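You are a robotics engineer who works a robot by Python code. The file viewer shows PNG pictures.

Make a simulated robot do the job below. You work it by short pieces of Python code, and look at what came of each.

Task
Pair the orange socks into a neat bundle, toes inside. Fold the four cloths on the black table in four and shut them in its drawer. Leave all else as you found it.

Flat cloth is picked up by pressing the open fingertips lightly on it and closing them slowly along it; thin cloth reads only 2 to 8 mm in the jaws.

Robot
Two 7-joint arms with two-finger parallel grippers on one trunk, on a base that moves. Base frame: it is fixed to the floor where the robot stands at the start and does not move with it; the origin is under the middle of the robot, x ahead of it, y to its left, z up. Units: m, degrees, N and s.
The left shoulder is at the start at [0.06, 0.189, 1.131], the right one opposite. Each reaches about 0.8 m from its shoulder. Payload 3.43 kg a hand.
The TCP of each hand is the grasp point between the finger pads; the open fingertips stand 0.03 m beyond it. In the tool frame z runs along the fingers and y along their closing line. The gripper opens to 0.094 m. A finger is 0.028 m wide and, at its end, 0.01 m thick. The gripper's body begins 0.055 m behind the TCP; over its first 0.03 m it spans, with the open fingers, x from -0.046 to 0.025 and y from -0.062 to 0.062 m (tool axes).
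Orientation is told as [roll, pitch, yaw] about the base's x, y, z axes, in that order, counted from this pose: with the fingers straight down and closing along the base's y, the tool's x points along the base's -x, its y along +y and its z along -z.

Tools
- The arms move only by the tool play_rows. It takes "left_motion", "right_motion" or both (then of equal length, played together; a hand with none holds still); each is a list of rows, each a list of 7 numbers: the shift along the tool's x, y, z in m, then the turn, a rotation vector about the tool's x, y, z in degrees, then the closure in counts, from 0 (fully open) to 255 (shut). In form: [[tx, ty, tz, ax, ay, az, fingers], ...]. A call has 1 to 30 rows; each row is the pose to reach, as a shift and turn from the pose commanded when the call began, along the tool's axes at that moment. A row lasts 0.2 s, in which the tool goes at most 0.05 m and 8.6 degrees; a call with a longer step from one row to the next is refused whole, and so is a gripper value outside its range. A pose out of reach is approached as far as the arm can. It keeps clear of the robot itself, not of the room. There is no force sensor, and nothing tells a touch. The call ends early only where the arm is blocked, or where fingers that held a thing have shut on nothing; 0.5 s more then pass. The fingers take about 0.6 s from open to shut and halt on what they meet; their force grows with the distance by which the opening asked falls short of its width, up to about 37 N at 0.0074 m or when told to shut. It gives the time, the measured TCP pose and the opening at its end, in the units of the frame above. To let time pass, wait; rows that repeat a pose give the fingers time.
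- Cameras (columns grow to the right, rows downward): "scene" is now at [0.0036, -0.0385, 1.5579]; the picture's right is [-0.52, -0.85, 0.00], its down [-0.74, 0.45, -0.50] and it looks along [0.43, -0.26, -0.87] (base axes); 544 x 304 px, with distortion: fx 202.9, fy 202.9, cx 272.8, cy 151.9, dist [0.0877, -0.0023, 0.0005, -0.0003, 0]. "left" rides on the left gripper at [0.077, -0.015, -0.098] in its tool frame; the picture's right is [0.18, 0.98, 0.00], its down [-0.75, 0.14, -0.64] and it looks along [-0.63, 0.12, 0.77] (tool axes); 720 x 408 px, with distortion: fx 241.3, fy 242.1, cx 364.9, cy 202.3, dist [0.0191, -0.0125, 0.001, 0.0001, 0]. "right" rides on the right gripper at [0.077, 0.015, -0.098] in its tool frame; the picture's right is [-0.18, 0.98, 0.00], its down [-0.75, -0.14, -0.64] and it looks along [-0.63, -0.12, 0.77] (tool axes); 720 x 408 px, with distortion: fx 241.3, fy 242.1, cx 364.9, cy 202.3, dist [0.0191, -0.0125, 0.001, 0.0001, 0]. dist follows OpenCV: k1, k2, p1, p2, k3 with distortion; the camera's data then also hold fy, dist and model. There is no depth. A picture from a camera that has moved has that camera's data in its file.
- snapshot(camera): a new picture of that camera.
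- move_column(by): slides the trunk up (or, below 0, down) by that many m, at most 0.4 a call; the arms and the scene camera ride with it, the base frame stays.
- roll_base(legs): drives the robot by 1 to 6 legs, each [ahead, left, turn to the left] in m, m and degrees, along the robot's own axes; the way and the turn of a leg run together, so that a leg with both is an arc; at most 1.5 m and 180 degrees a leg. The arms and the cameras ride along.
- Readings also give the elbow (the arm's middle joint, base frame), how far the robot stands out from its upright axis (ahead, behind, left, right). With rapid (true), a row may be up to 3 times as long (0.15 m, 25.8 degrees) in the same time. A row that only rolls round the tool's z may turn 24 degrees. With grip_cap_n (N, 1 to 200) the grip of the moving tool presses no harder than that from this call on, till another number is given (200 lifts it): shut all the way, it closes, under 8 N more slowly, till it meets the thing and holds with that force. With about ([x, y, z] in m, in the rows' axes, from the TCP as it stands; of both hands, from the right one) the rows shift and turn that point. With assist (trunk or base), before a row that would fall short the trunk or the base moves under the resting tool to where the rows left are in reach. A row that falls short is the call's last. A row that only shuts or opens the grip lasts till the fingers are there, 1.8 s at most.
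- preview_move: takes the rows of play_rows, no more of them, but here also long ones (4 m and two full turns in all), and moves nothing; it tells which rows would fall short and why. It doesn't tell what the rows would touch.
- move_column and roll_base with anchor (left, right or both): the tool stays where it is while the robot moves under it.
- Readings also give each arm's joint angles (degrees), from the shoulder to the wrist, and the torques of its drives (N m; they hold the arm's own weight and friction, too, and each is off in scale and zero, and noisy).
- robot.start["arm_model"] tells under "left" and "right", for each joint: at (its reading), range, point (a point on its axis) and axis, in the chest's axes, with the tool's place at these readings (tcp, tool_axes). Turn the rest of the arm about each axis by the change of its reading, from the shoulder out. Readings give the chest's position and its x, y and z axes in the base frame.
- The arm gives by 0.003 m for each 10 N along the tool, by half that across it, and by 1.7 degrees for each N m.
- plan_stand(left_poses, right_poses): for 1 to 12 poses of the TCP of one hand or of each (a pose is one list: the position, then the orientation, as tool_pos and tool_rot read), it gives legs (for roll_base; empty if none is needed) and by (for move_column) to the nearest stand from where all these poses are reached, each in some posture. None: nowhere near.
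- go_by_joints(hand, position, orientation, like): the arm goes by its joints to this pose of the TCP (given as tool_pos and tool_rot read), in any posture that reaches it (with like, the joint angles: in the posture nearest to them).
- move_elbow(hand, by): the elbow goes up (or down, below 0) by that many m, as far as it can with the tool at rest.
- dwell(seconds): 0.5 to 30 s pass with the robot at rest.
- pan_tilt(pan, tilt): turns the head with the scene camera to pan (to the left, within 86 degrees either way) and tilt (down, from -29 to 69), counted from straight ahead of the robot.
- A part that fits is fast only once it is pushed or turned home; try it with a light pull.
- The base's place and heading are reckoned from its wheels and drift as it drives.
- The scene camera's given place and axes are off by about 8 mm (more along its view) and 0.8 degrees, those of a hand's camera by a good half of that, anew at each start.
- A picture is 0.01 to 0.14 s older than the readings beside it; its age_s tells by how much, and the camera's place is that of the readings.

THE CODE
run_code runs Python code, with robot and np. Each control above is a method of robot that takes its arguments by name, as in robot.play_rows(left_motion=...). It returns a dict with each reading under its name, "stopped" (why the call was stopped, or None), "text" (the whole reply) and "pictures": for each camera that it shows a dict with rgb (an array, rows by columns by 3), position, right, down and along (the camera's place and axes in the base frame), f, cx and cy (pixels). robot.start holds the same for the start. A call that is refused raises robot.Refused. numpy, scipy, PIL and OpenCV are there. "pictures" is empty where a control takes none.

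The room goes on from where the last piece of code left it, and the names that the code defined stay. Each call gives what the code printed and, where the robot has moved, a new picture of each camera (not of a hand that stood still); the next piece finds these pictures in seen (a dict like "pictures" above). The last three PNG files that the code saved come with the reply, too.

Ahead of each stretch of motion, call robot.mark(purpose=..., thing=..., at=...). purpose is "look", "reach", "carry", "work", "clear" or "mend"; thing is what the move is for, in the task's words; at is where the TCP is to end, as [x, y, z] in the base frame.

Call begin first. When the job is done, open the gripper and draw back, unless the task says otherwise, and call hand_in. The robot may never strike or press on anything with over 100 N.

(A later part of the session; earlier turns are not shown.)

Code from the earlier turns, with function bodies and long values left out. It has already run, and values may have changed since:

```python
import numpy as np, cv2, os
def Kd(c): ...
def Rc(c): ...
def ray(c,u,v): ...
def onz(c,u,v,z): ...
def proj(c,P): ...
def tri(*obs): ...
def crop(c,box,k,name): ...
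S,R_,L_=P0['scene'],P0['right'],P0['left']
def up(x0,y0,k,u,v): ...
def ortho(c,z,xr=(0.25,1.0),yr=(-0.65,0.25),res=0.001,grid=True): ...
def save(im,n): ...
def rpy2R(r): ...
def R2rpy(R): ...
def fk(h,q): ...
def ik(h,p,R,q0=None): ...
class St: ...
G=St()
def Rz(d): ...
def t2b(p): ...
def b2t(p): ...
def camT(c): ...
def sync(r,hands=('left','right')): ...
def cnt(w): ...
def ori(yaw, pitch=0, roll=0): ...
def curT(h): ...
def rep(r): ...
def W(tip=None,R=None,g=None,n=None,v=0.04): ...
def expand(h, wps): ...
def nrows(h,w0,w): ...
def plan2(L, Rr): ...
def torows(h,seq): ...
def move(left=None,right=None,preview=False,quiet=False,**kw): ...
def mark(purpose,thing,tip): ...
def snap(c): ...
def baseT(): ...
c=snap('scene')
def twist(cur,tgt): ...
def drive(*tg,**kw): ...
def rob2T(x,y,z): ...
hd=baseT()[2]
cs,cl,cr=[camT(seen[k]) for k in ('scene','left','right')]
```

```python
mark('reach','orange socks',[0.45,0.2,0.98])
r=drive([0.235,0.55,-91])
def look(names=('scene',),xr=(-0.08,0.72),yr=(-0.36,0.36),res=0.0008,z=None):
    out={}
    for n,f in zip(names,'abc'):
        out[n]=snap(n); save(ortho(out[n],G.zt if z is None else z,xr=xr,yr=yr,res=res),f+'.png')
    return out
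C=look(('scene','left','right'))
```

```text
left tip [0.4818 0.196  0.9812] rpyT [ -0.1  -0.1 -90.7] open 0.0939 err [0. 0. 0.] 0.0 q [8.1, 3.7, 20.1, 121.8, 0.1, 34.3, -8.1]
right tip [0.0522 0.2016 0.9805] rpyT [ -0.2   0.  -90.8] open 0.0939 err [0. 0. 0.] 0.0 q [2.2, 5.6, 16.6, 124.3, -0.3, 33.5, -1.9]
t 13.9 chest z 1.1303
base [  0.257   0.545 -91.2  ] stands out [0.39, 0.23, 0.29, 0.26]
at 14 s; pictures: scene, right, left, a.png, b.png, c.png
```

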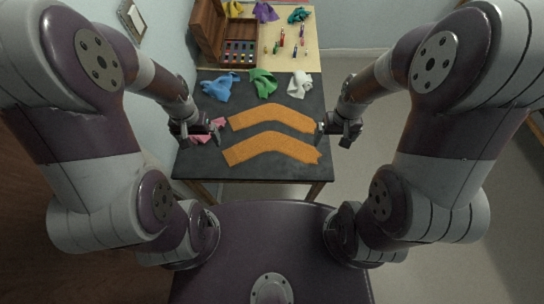

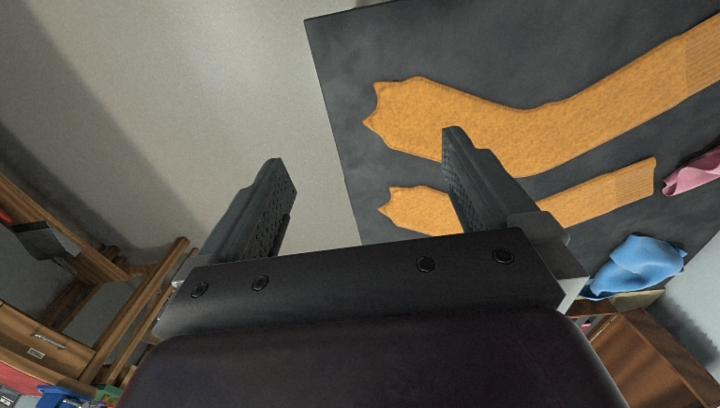

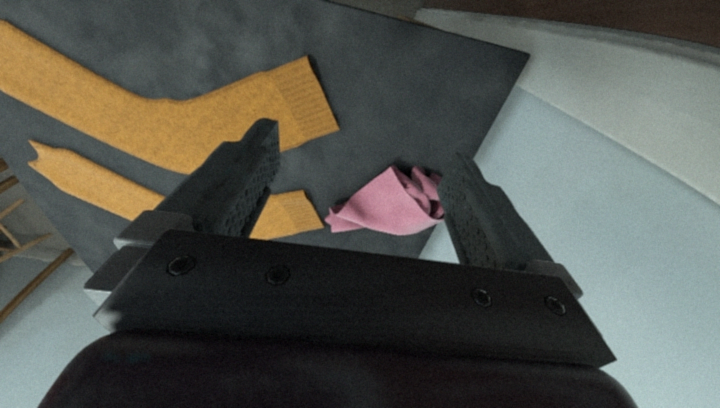

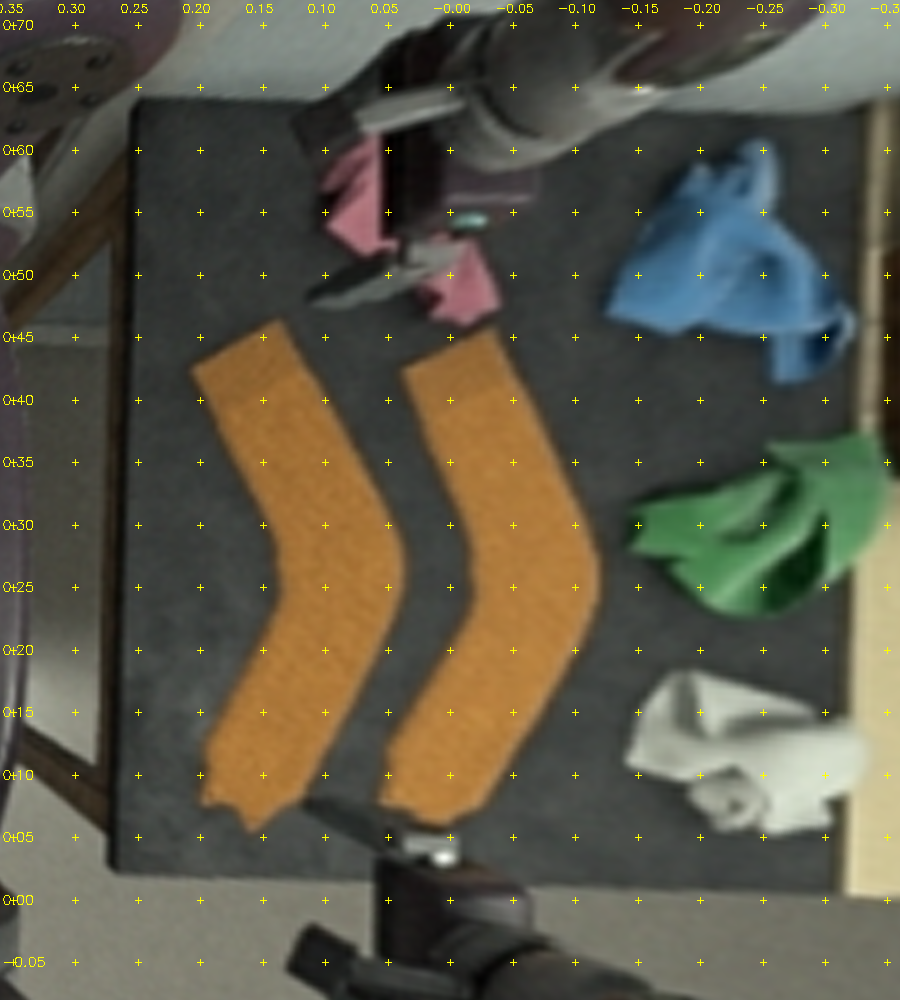

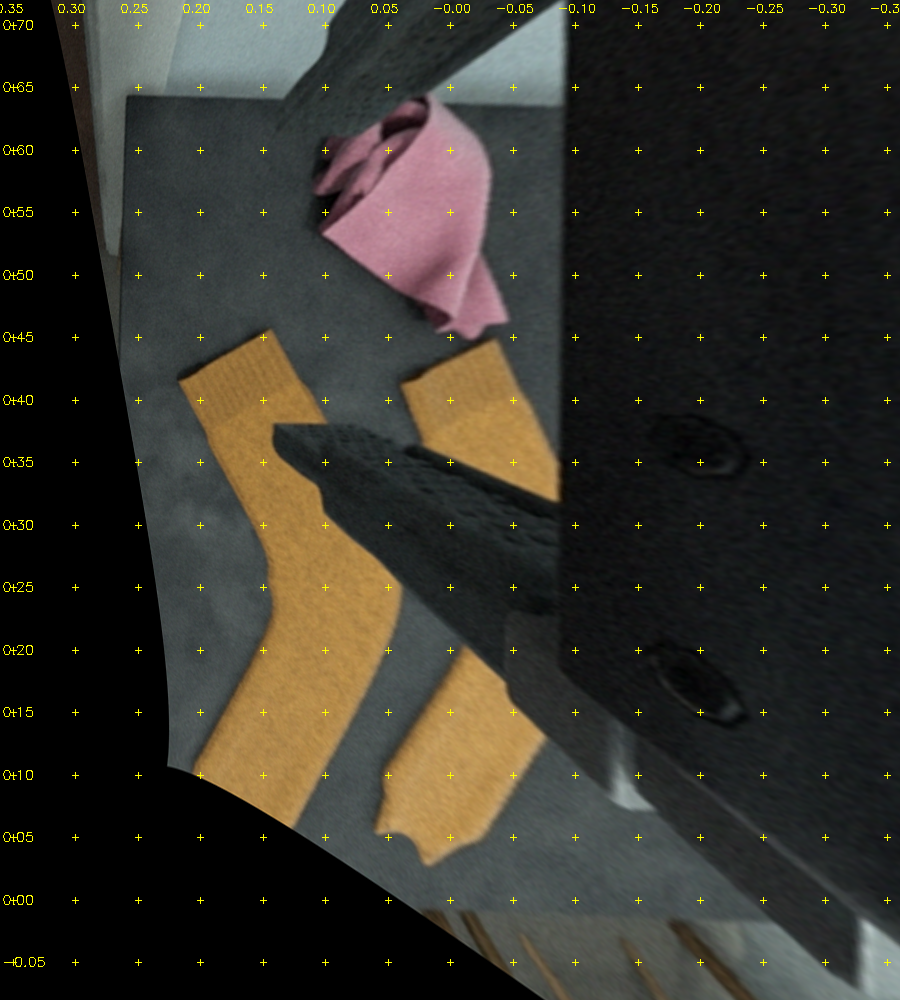

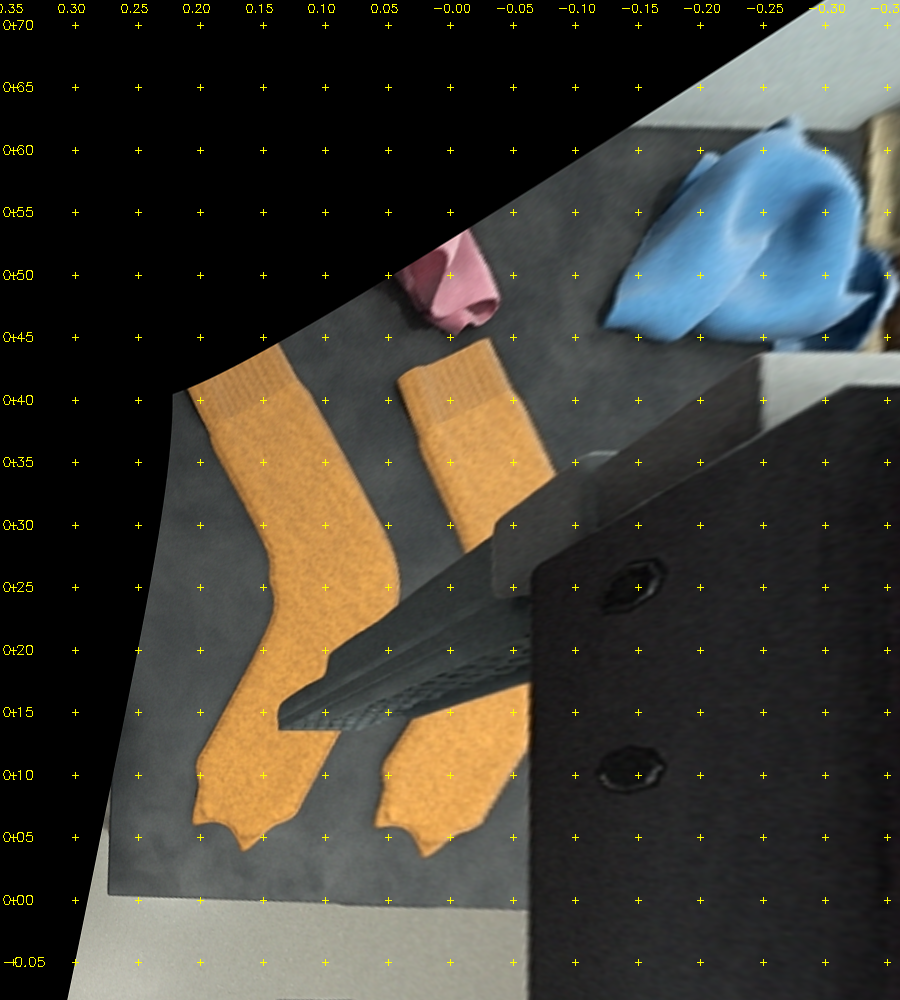

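```python
def dirv(a): return np.array([np.cos(np.radians(a)),np.sin(np.radians(a)),0.])
def P(x,y,z): return np.array([x,y,z],float)
def atz(p,z): return np.array([p[0],p[1],z],float)
dl=dirv(23); df=dirv(145)
cuffB=P(0.432,0.003,0); toeB=P(0.049,0.034,0)
gl=cuffB-dl*0.040; gr=toeB-df*0.042
L=[W(atz(gl,0.90)+P(0.01,0.04,0),ori(-72),0.062),W(atz(gl,0.832),ori(-67),0.056,v=0.025)]
Rr=[W(atz(gr,0.90)+P(-0.005,0.04,0),ori(-118),0.062),W(atz(gr,0.832),ori(-125),0.056,v=0.025)]
move(L,Rr,preview=True)
mark('reach','orange sock',atz(gl,0.82))
r=move(L,Rr)
print(r['left_joint torques'],r['right_joint torques'])
```

```text
preview 10 every row is in reach
left tip [ 0.3943 -0.0137  0.8315] rpyT [  0.3  -0.1 -66.9] open 0.056 err [-1.  -1.1 -0.5] 0.3 q [-5.2, 55.1, 13.3, 69.9, -0.5, 41.5, 29.5]
right tip [0.083  0.0095 0.832 ] rpyT [-3.000e-01  1.000e-01 -1.252e+02] open 0.056 err [-0.3 -0.5  0. ] 0.4 q [-2.7, 52.6, 12.6, 77.4, -0.2, 37.6, 37.3]
t 16.4 chest z 1.1303
[-0.43, -12.11, -7.59, -4.32, -0.17, 0.07, 0.09] [0.45, -15.91, -9.25, -3.2, 0.06, 0.1, 0.0]
at 16 s; pictures: scene, right, left
```

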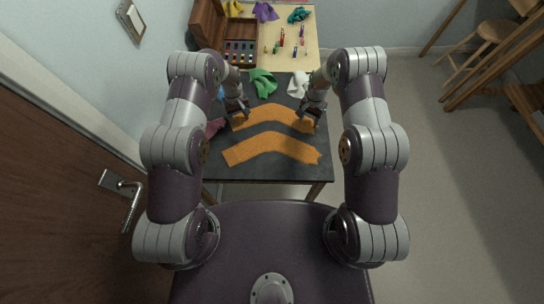

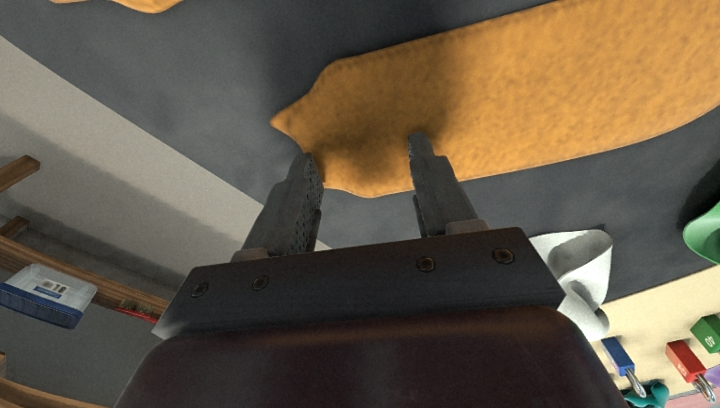

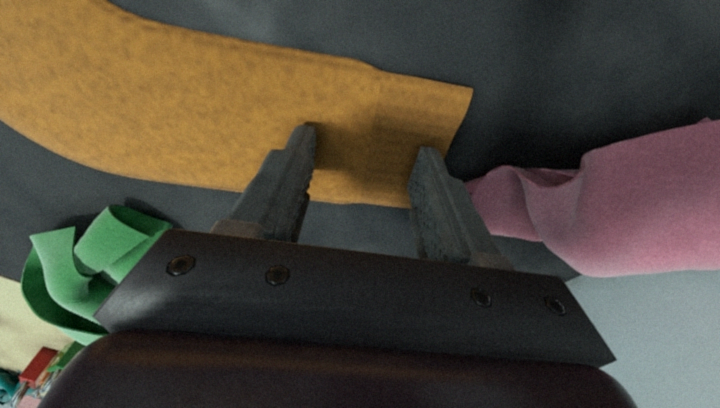

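```python
C1={k:camT(seen[k]) for k in seen}
def meas(h,r=None):
    r=r or G.last; p=b2t(r[h+'_tool_pos']); R=Rz(-G.T[2])@rpy2R(r[h+'_tool_rot']); return p,R
def fingerpts(h,w=None):
    p,R=meas(h); w=G.last[h+'_opening'] if w is None else w
    return [np.array([p+R@np.array([x,sg*(w/2+t),0.03]) for x,t in ((0.014,0),(0.014,0.01),(-0.014,0.01),(-0.014,0))]) for sg in (1,-1)]
def overlay(c,h,z=None,k=2,name='a.png',box=(160,30,560,280)):
    im=cv2.resize(c['rgb'],None,fx=k,fy=k,interpolation=cv2.INTER_CUBIC)
    for f in fingerpts(h):
        cv2.polylines(im,[((proj(c,f)+0.5)*k).astype(np.int32)],True,(0,255,255),1)
        if z:
            g=f.copy(); g[:,2]=z; cv2.polylines(im,[((proj(c,g)+0.5)*k).astype(np.int32)],True,(255,0,255),1)
    save(im[box[1]*k:box[3]*k,box[0]*k:box[2]*k],name)
overlay(C1['left'],'left',0.82,3,'a.png'); overlay(C1['right'],'right',0.82,3,'b.png')
print(tri((C['left'],303,191),(C1['left'],473,88)))
print(tri((C['right'],378,209),(C1['right'],270,123)))
print(tri((C['right'],390,187),(C1['right'],329,63)))
```

```text
(array([0.41483245, 0.05145645, 0.83266044]), [0.0022, 0.0022])
(array([0.05332869, 0.05705452, 0.84361946]), [0.0173, 0.0173])
(array([0.08051933, 0.05254533, 0.79552564]), [0.0215, 0.0215])
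at 16 s; pictures: a.png, b.png
```

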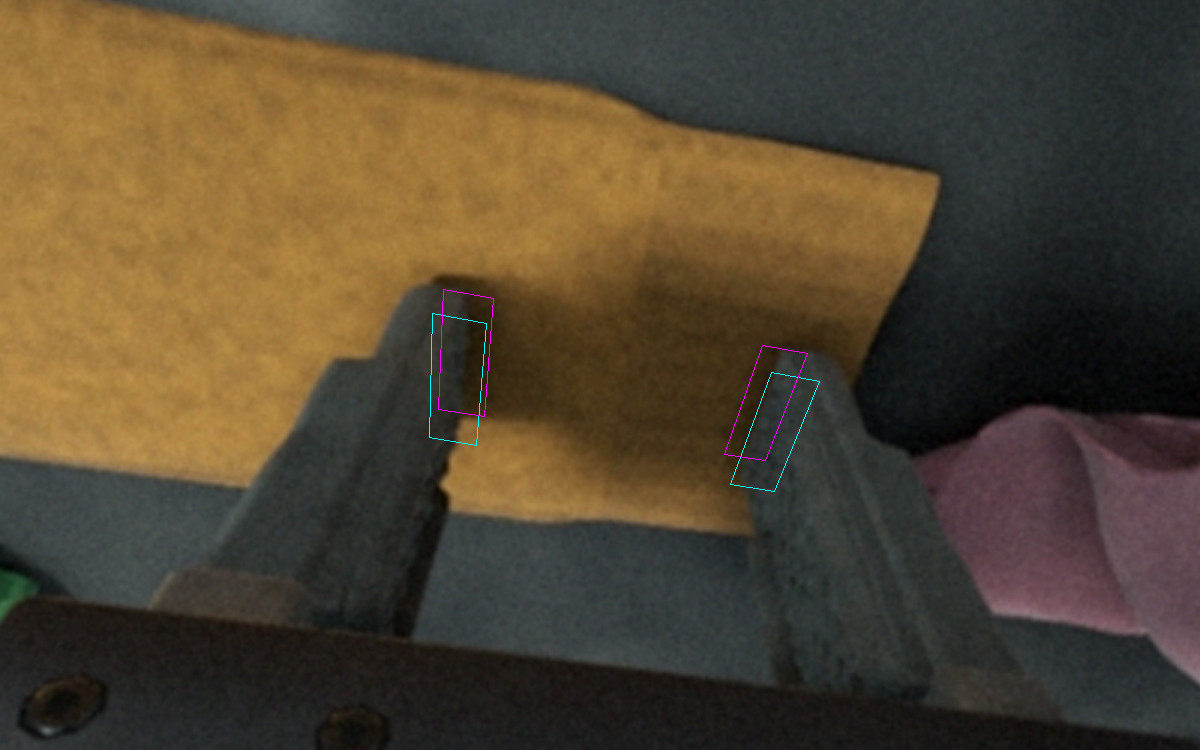

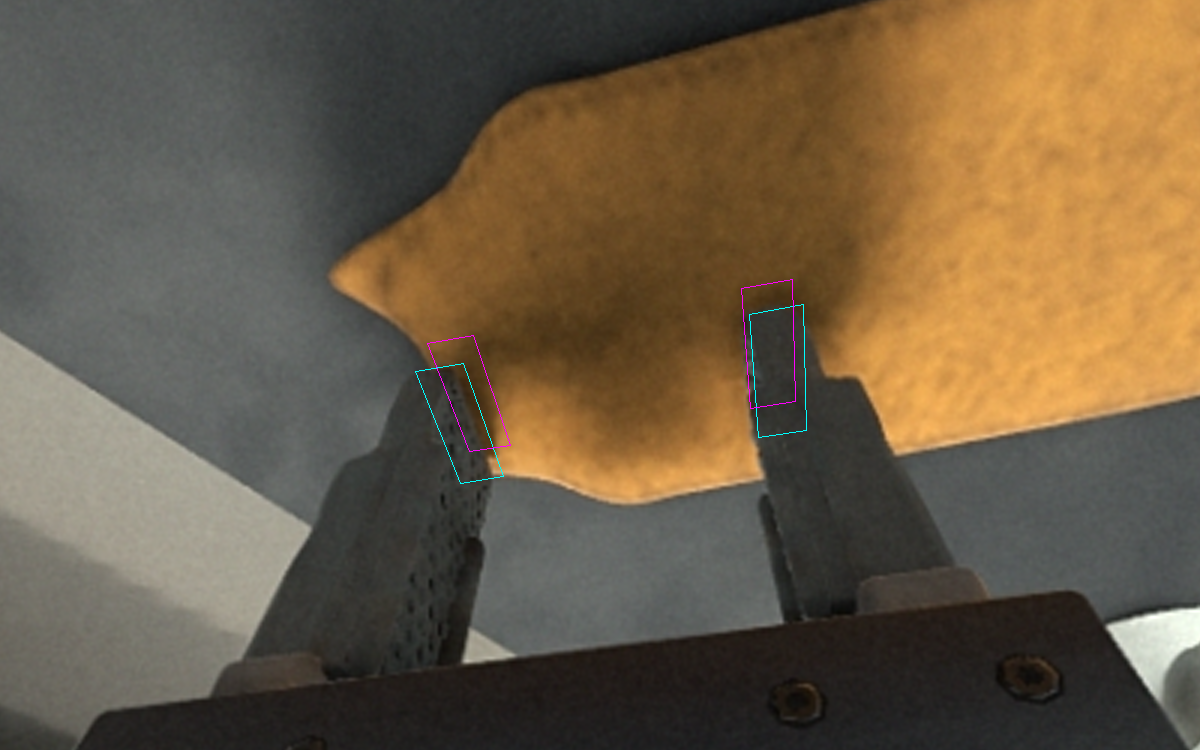

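```python
print(tri((C['right'],390,187),(C1['right'],270,123)))
print(tri((C['right'],654,157),(C['left'],303,191),(C1['left'],473,88)))
gr2=gr-df*0.005
mark('reach','orange sock',atz(gl,0.82))
r=move([W(atz(gl,0.822),v=0.005)],[W(atz(gr2,0.822),v=0.006)])
print(r['left_joint torques'],r['right_joint torques'])
```

```text
(array([0.06063055, 0.06448925, 0.82406823]), [0.0003, 0.0003])
(array([0.41363667, 0.04827501, 0.82649177]), [0.0049, 0.0034, 0.005])
left tip [ 0.3948 -0.0125  0.8253] rpyT [  0.2  -0.3 -66.9] open 0.056 err [-0.5  0.2  3.3] 0.4 q [-5.2, 56.0, 13.6, 69.5, -0.5, 40.7, 29.4]
right tip [0.0869 0.0073 0.8238] rpyT [-1.000e-01  0.000e+00 -1.252e+02] open 0.0559 err [-0.6  0.2  1.8] 0.2 q [-3.2, 54.4, 12.5, 75.8, -0.2, 37.3, 37.7]
t 17.2 chest z 1.1308
[-0.65, -8.74, -6.06, -3.18, 0.01, 0.21, 0.12] [-0.42, -13.67, -8.42, -3.31, 0.12, -0.06, -0.08]
at 17 s; pictures: scene, right, left
```

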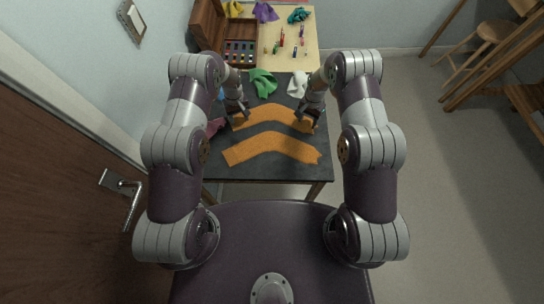

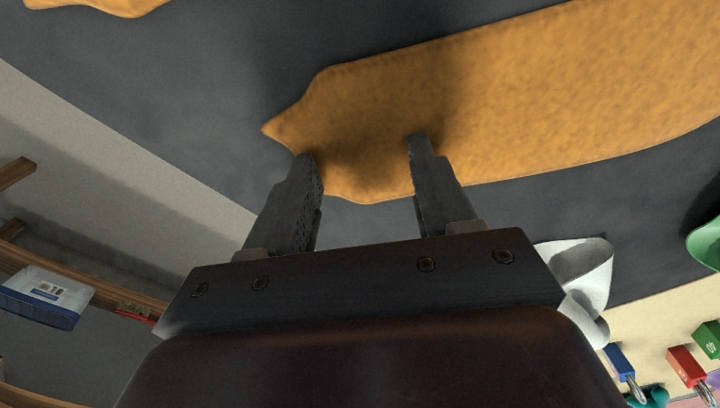

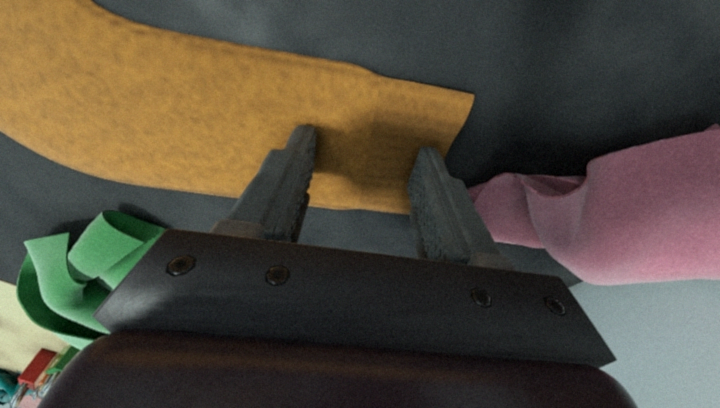

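```python
pl=gl-dl*0.025; pr=gr2-df*0.025
mark('reach','orange sock',atz(pl,0.823))
r=move([W(atz(pl,0.823),g=0.006,n=8),W(g=0.0,n=1)],[W(atz(pr,0.822),g=0.006,n=8),W(g=0.0,n=1)])
if min(r['left_opening'],r['right_opening'])>0.002:
    mark('carry','orange sock',atz(pl,0.86))
    r=move([W(atz(pl,0.86)+P(-0.003,0.005,0),v=0.015)],[W(atz(pr,0.86)+P(0.003,0.005,0),v=0.015)])
```

```text
left tip [ 0.3719 -0.0229  0.8256] rpyT [ -0.1  -0.1 -66.9] open 0.0034 err [-0.2 -0.4  2.6] 0.2 q [-7.5, 58.8, 11.8, 65.7, -0.1, 43.5, 31.3]
right tip [ 0.1081 -0.0069  0.824 ] rpyT [-1.000e-01 -1.000e-01 -1.249e+02] open 0.006 err [0.2 0.4 2. ] 0.2 q [-5.6, 57.2, 10.8, 71.8, -0.2, 40.1, 39.9]
t 24.3 chest z 1.1305
left tip [ 0.369  -0.0172  0.8598] rpyT [ -0.1   0.  -66.9] open 0.0034 err [-0.1  0.2 -0.2] 0.1 q [-7.9, 53.2, 11.9, 69.4, 0.1, 45.3, 31.6]
right tip [ 0.1108 -0.0021  0.8601] rpyT [ 0.00e+00 -1.00e-01 -1.25e+02] open 0.006 err [-0.1  0.3  0.1] 0.1 q [-5.9, 51.5, 10.6, 75.4, -0.2, 42.2, 40.2]
t 25.4 chest z 1.1303
at 25 s; pictures: scene, right, left
```

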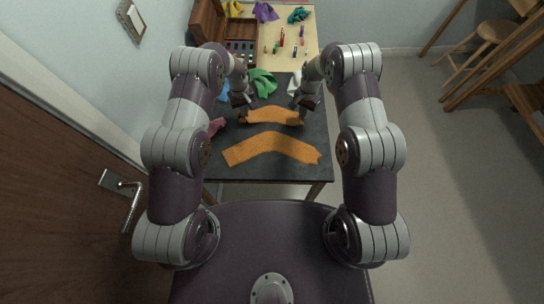

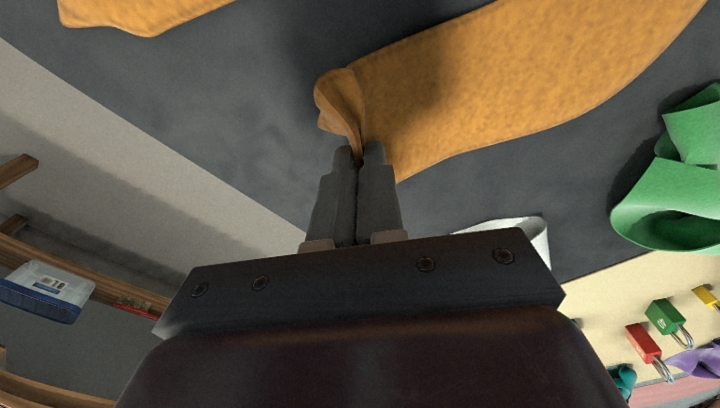

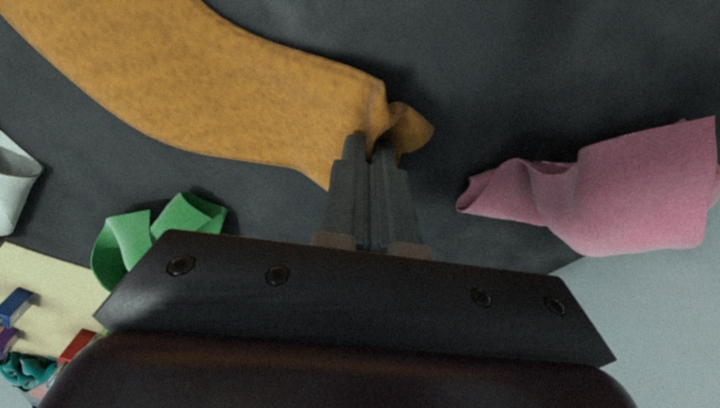

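```python
G.zt=0.821
tl=pl+P(0.004,0.166,0); tr=pr+P(0.005,0.146,0)
mark('carry','orange sock',atz(tl,0.83))
r=move([W(atz(pl,0.905)+P(-0.002,0.03,0),v=0.025),W(atz(tl,0.905)+P(0,-0.03,0),ori(-63.3),v=0.025)],[W(atz(pr,0.905)+P(0.002,0.03,0),v=0.025),W(atz(tr,0.905)+P(0,-0.03,0),ori(-121.3),v=0.025)])
c=snap('scene'); crop(c,(190,60,350,200),7,'a.png')
```

```text
left tip [0.3756 0.1131 0.9048] rpyT [  0.2   0.  -63.2] open 0.0034 err [-0.6 -0.6 -0.2] 0.2 q [-10.0, 24.7, 23.0, 101.7, -0.2, 30.6, 37.7]
right tip [0.1119 0.1089 0.9062] rpyT [ 1.000e-01  1.000e-01 -1.212e+02] open 0.006 err [-1.1  0.1  1.2] 0.2 q [-7.4, 27.2, 19.1, 102.8, 0.2, 30.9, 37.7]
t 28.2 chest z 1.1305
at 28 s; pictures: scene, right, left, a.png
```

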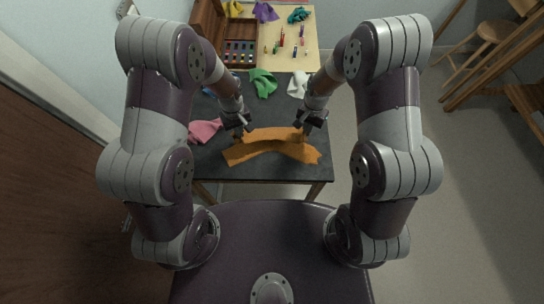

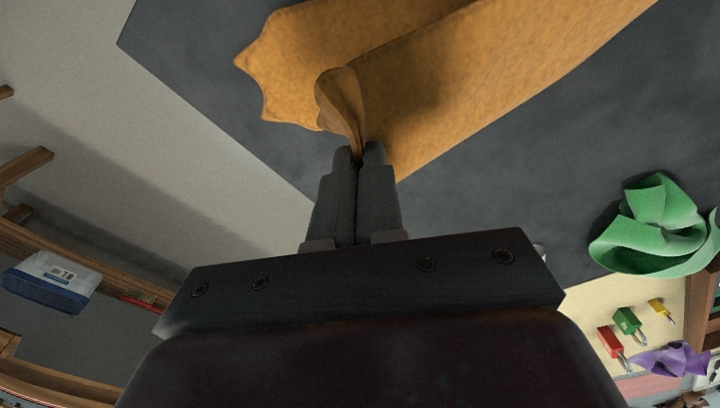

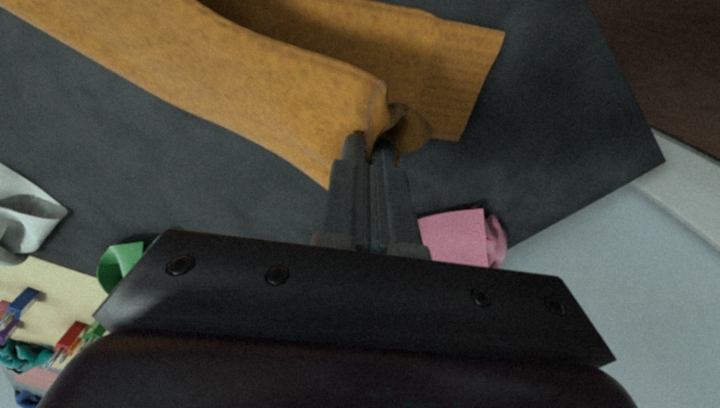

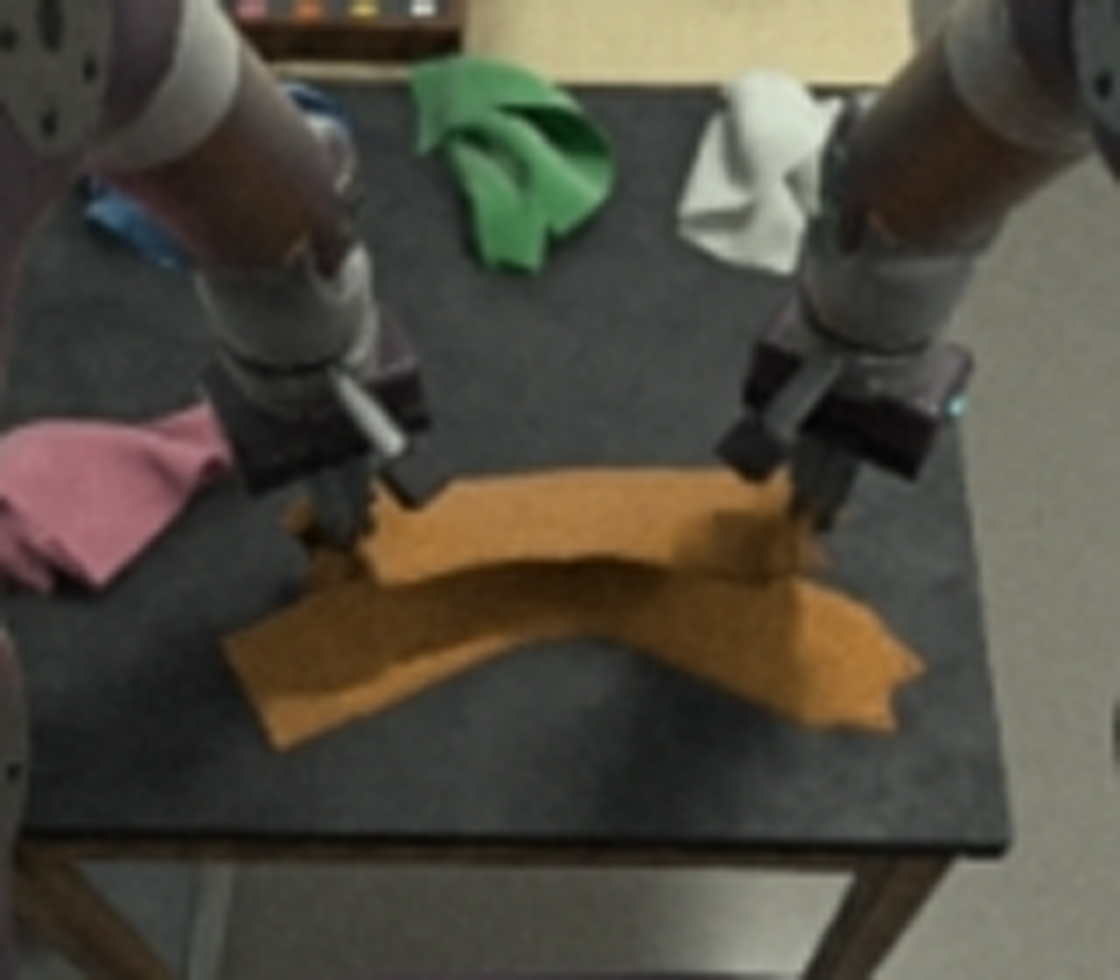

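```python
mark('carry','orange sock',atz(tl,0.83))
r=move([W(atz(tl,0.865)+P(0,-0.016,0),v=0.015),W(atz(tl,0.833),v=0.012)],[W(atz(tr,0.865)+P(0,-0.016,0),v=0.015),W(atz(tr,0.832),v=0.012)])
c=snap('scene'); crop(c,(190,60,350,200),7,'a.png')
```

```text
left tip [0.3754 0.1436 0.8333] rpyT [  0.1   0.1 -63.3] open 0.0034 err [-0.8 -0.1  0.3] 0.1 q [-10.9, 29.8, 30.0, 103.4, -0.3, 16.8, 38.6]
right tip [0.1126 0.1394 0.8325] rpyT [ 1.000e-01  2.000e-01 -1.212e+02] open 0.006 err [-0.5  0.6  0.5] 0.2 q [-8.1, 32.5, 26.1, 104.6, 0.8, 16.7, 37.7]
t 30.0 chest z 1.1305
at 30 s; pictures: scene, right, left, a.png
```

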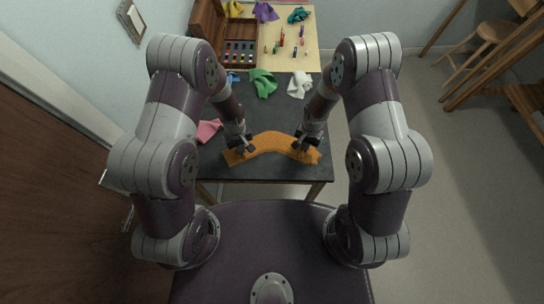

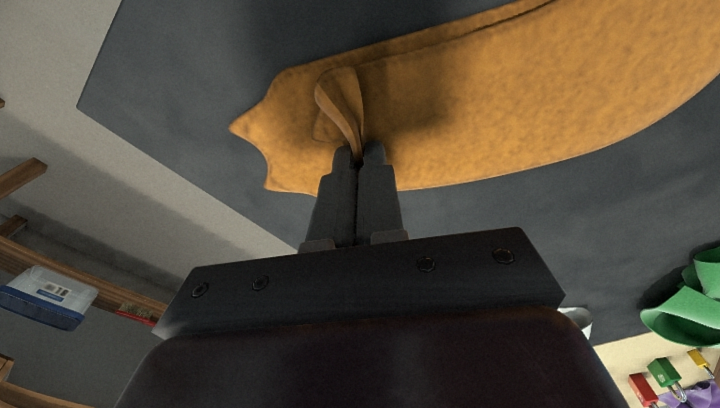

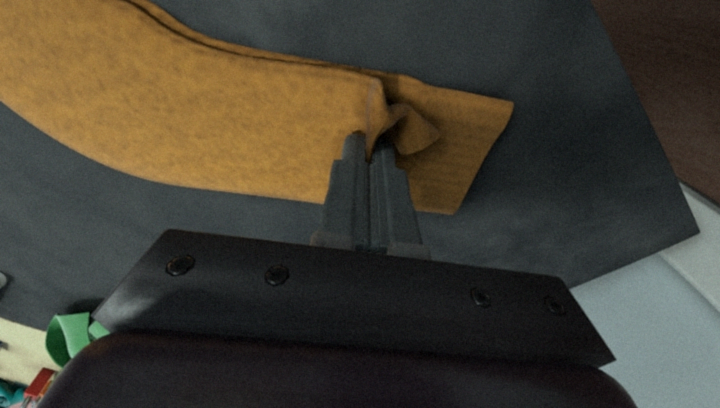

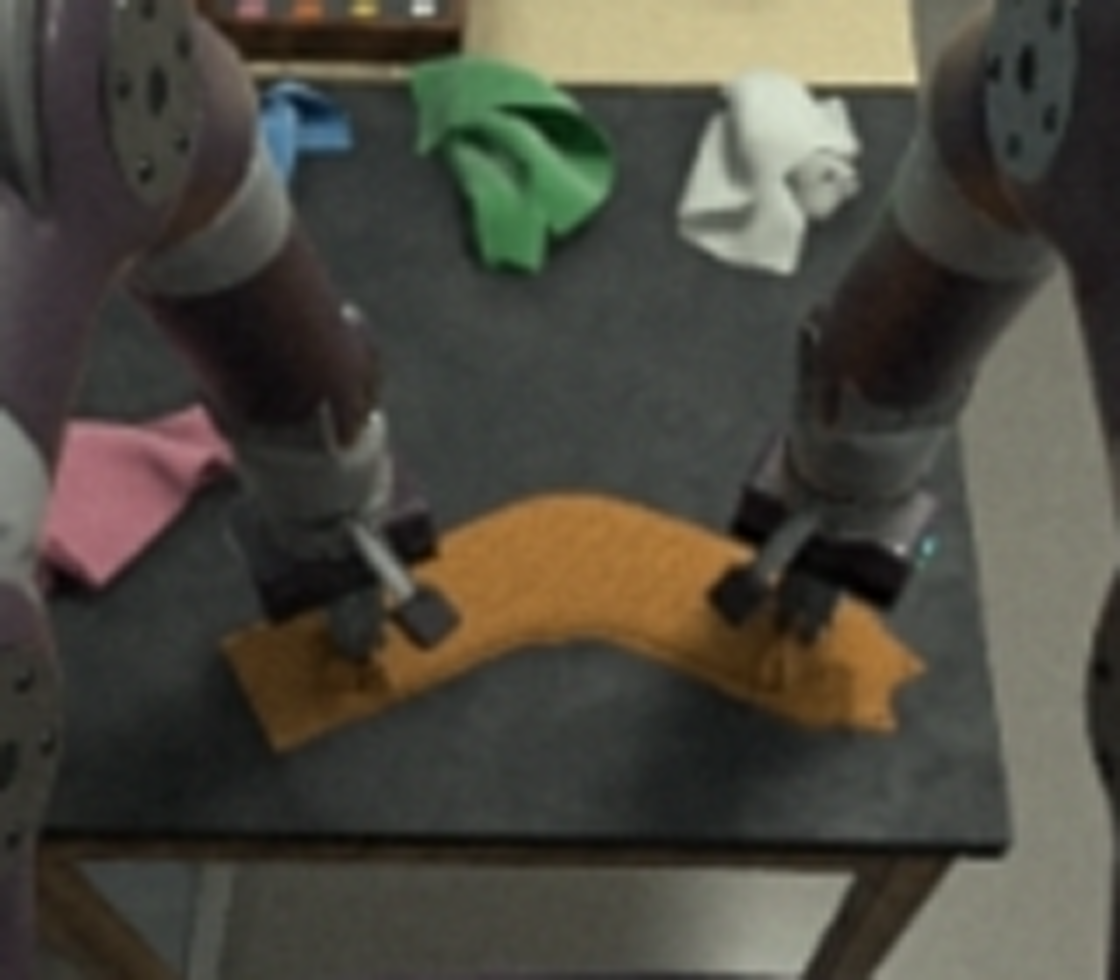

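```python
tl2=tl+P(-0.001,0.003,0); tr2=tr+P(0.002,0.007,0)
dlA=dirv(26.7); dfA=dirv(148.7)
mark('clear','orange sock',atz(tl2+dlA*0.026,0.85))
r=move([W(atz(tl2,0.8305),n=1),W(atz(tl2+dlA*0.027,0.8305),g=0.058,n=5),W(atz(tl2+dlA*0.029,0.86),n=2)],
       [W(atz(tr2,0.8295),n=1),W(atz(tr2+dfA*0.027,0.8295),g=0.058,n=5),W(atz(tr2+dfA*0.029,0.86),n=2)])
c=snap('scene'); crop(c,(190,60,350,200),7,'a.png')
```

```text
left tip [0.4011 0.1593 0.8598] rpyT [ -0.   -0.1 -63.3] open 0.0584 err [-0.  -0.3 -0.2] 0.1 q [-7.0, 23.2, 30.1, 109.3, -0.1, 17.2, 34.6]
right tip [0.0896 0.1603 0.8611] rpyT [-1.000e-01  2.000e-01 -1.212e+02] open 0.0581 err [-0.6 -0.6  1.1] 0.2 q [-4.6, 25.4, 26.4, 111.0, 0.0, 17.3, 35.1]
t 32.2 chest z 1.1305
at 32 s; pictures: scene, right, left, a.png
```

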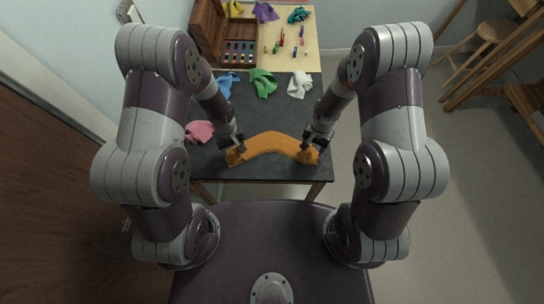

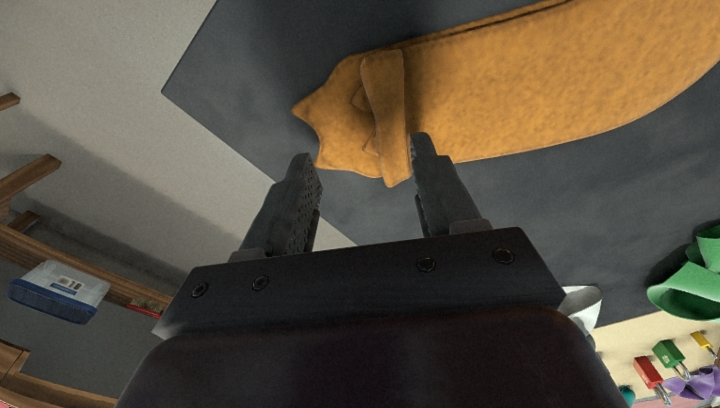

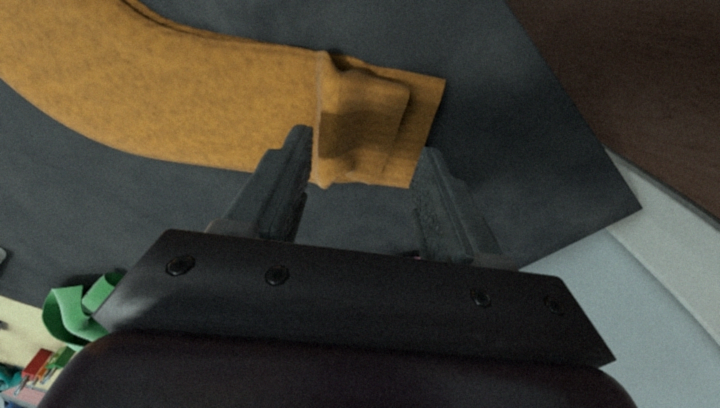

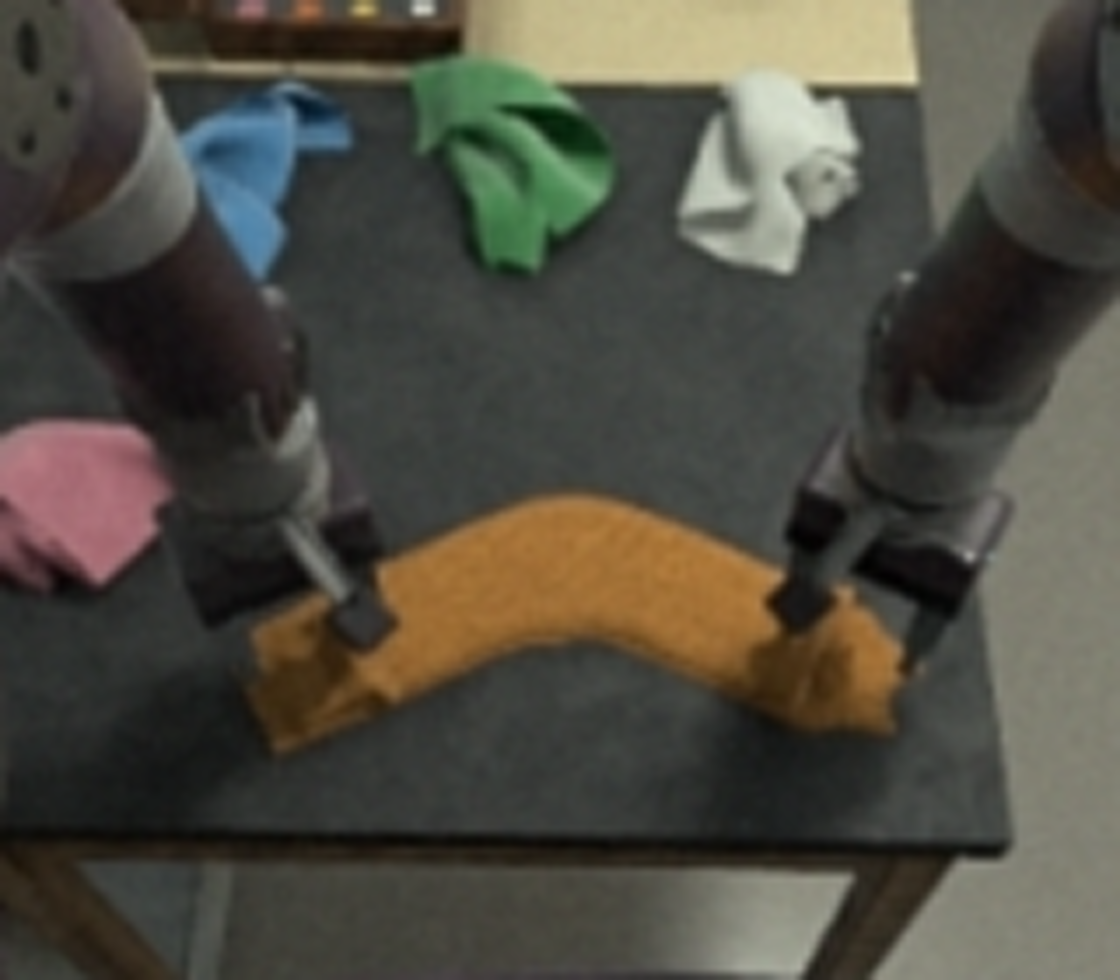

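```python
C={k:camT(seen[k]) for k in seen}
crop(C['right'],(270,20,470,220),5,'a.png'); crop(C['left'],(280,20,480,220),5,'b.png')
a=ortho(C['right'],0.826,xr=(0.0,0.25),yr=(0.03,0.26),res=0.0004); b=ortho(C['left'],0.826,xr=(0.25,0.5),yr=(0.03,0.26),res=0.0004)
save(np.vstack([b,a]),'c.png')
```

```text
at 32 s; pictures: a.png, b.png, c.png
```

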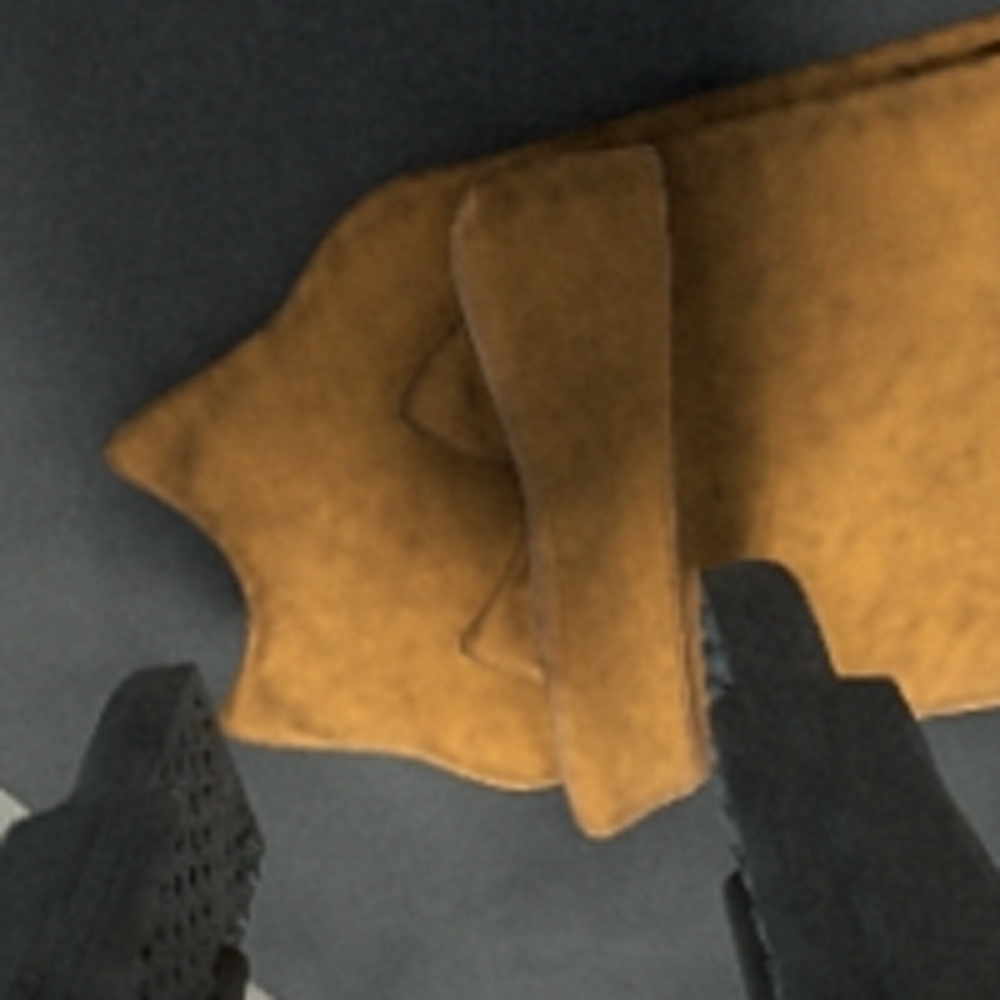

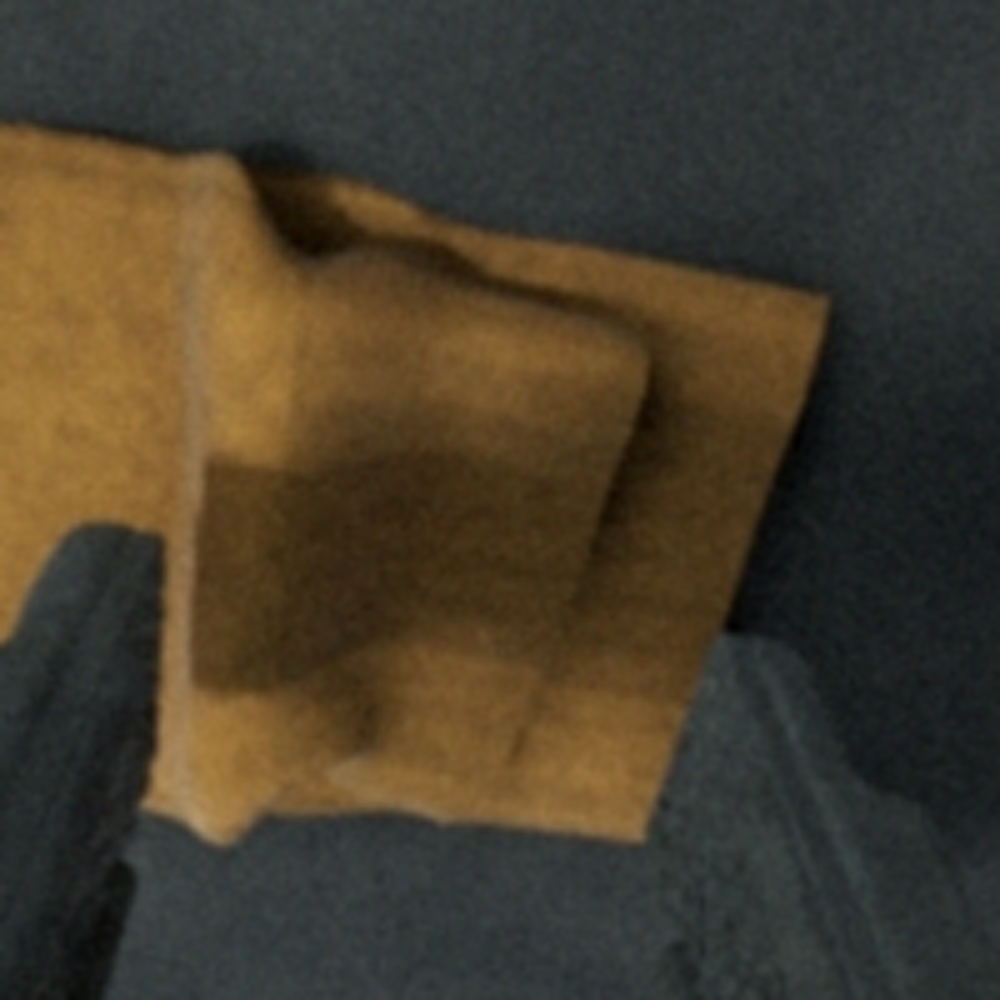

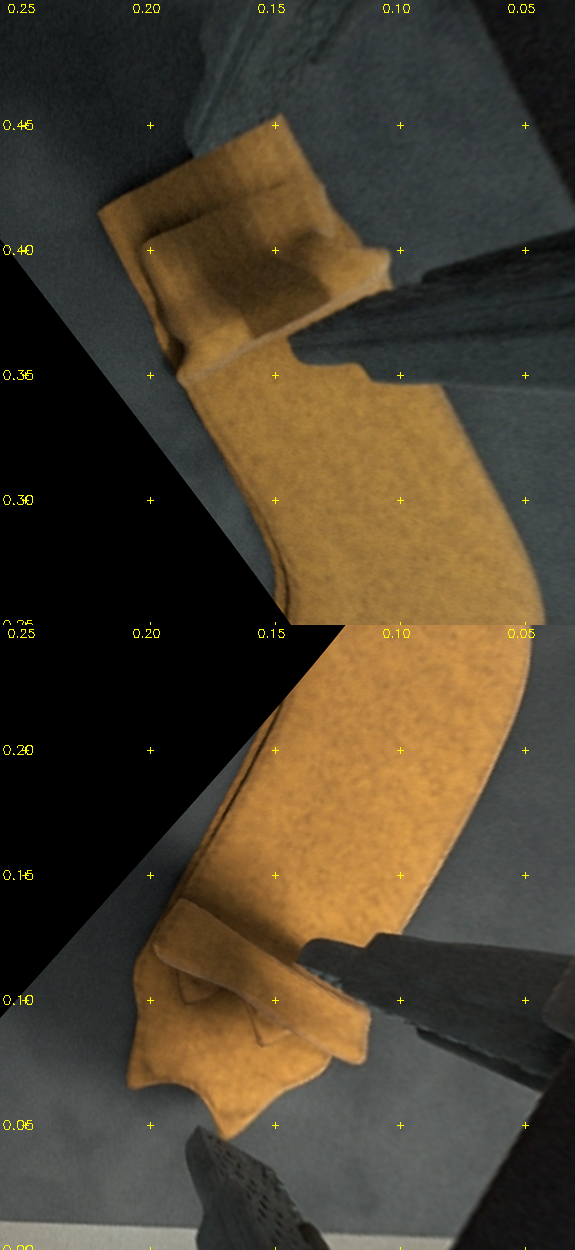

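```python
H=P(0.248,0.083,0); dfA=dirv(151.5); dlA=dirv(27)
def foot(s_,z): return atz(H+dfA*s_,z)
def leg(s_,z): return atz(H+dlA*s_,z)
sl=(tl2-H)@dlA; print(sl)
mark('work','orange socks',foot(0.17,0.824))
r=move([W(leg(sl+0.009,0.845),g=0.042,n=2),W(leg(sl+0.009,0.8275),v=0.008),W(leg(sl+0.021,0.8275),g=0.066,n=4)],
       [W(foot(0.172,0.845),ori(-118.5,0,3),g=0.062,n=2),W(foot(0.172,0.8235),v=0.008),W(n=4)])
print(r['left_joint torques'],r['right_joint torques'])
```

```text
0.1421817112331559
left tip [0.3922 0.1568 0.8269] rpyT [  0.    0.1 -63.3] open 0.0662 err [-1.2 -0.3 -0.6] 0.1 q [-8.4, 28.8, 31.9, 105.6, 0.2, 13.7, 35.7]
right tip [0.096  0.1649 0.8248] rpyT [   3.1    0.  -118.5] open 0.0622 err [-0.9 -0.1  1.3] 0.1 q [-3.9, 28.1, 32.3, 108.4, 15.5, 9.9, 16.4]
t 35.1 chest z 1.1304
[-0.58, -8.3, -6.22, -2.5, -0.15, 0.1, 0.09] [0.2, -9.95, -7.3, -1.8, -0.12, -0.06, 0.01]
at 35 s; pictures: scene, right, left
```

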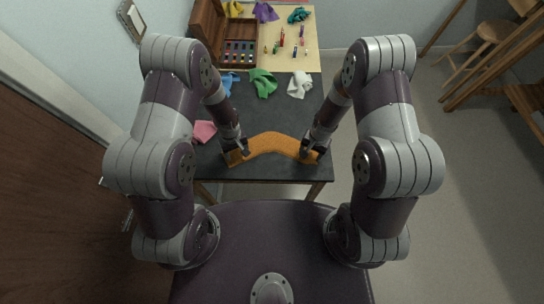

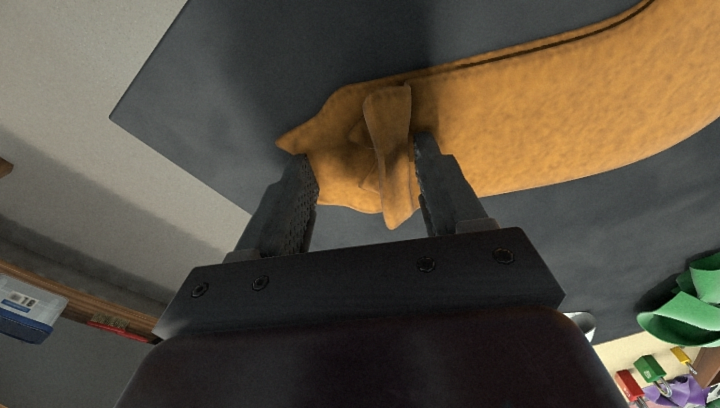

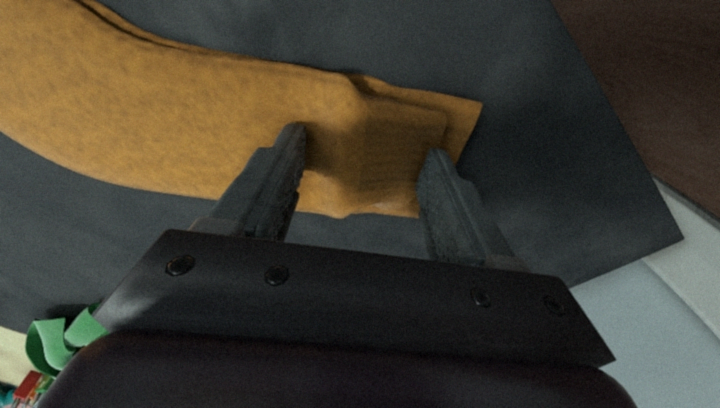

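```python
mark('work','orange socks',foot(0.147,0.824))
r=move(left=[W(leg(sl+0.024,0.86),n=3),W(P(0.50,0.20,0.95),ori(-80),g=0.062,n=6)],
       right=[W(foot(0.148,0.8225),ori(-118.5,0,0.5),g=0.012,n=7),W(foot(0.146,0.8225),ori(-118.5),g=0.0,n=2)])
r=move(right=[W(foot(0.135,0.856),ori(-118.5,0,-8),v=0.012)])
```

```text
left tip [0.4987 0.1996 0.9495] rpyT [  0.1   0.1 -80. ] open 0.0633 err [-1.4 -0.4 -0.5] 0.1 q [11.4, 6.0, 25.1, 120.5, -0.3, 28.5, -0.4]
right tip [0.119  0.1526 0.8249] rpyT [ 0.000e+00  1.000e-01 -1.187e+02] open 0.0069 err [-0.7 -0.1  2.4] 0.2 q [-9.5, 33.0, 26.2, 107.0, 0.3, 13.7, 37.0]
t 38.4 chest z 1.1304
left tip [0.4988 0.1994 0.9494] rpyT [  0.2   0.1 -79.9] open 0.0633 err [-1.3 -0.6 -0.6] 0.2 q [11.4, 5.9, 25.1, 120.5, -0.4, 28.5, -0.2]
right tip [0.1292 0.1468 0.856 ] rpyT [  -7.9    0.2 -118.6] open 0.0067 err [-0.3 -0.7 -0. ] 0.2 q [-14.9, 32.4, 22.3, 103.5, -12.3, 27.7, 53.8]
t 39.6 chest z 1.1304
at 40 s; pictures: scene, right, left
```

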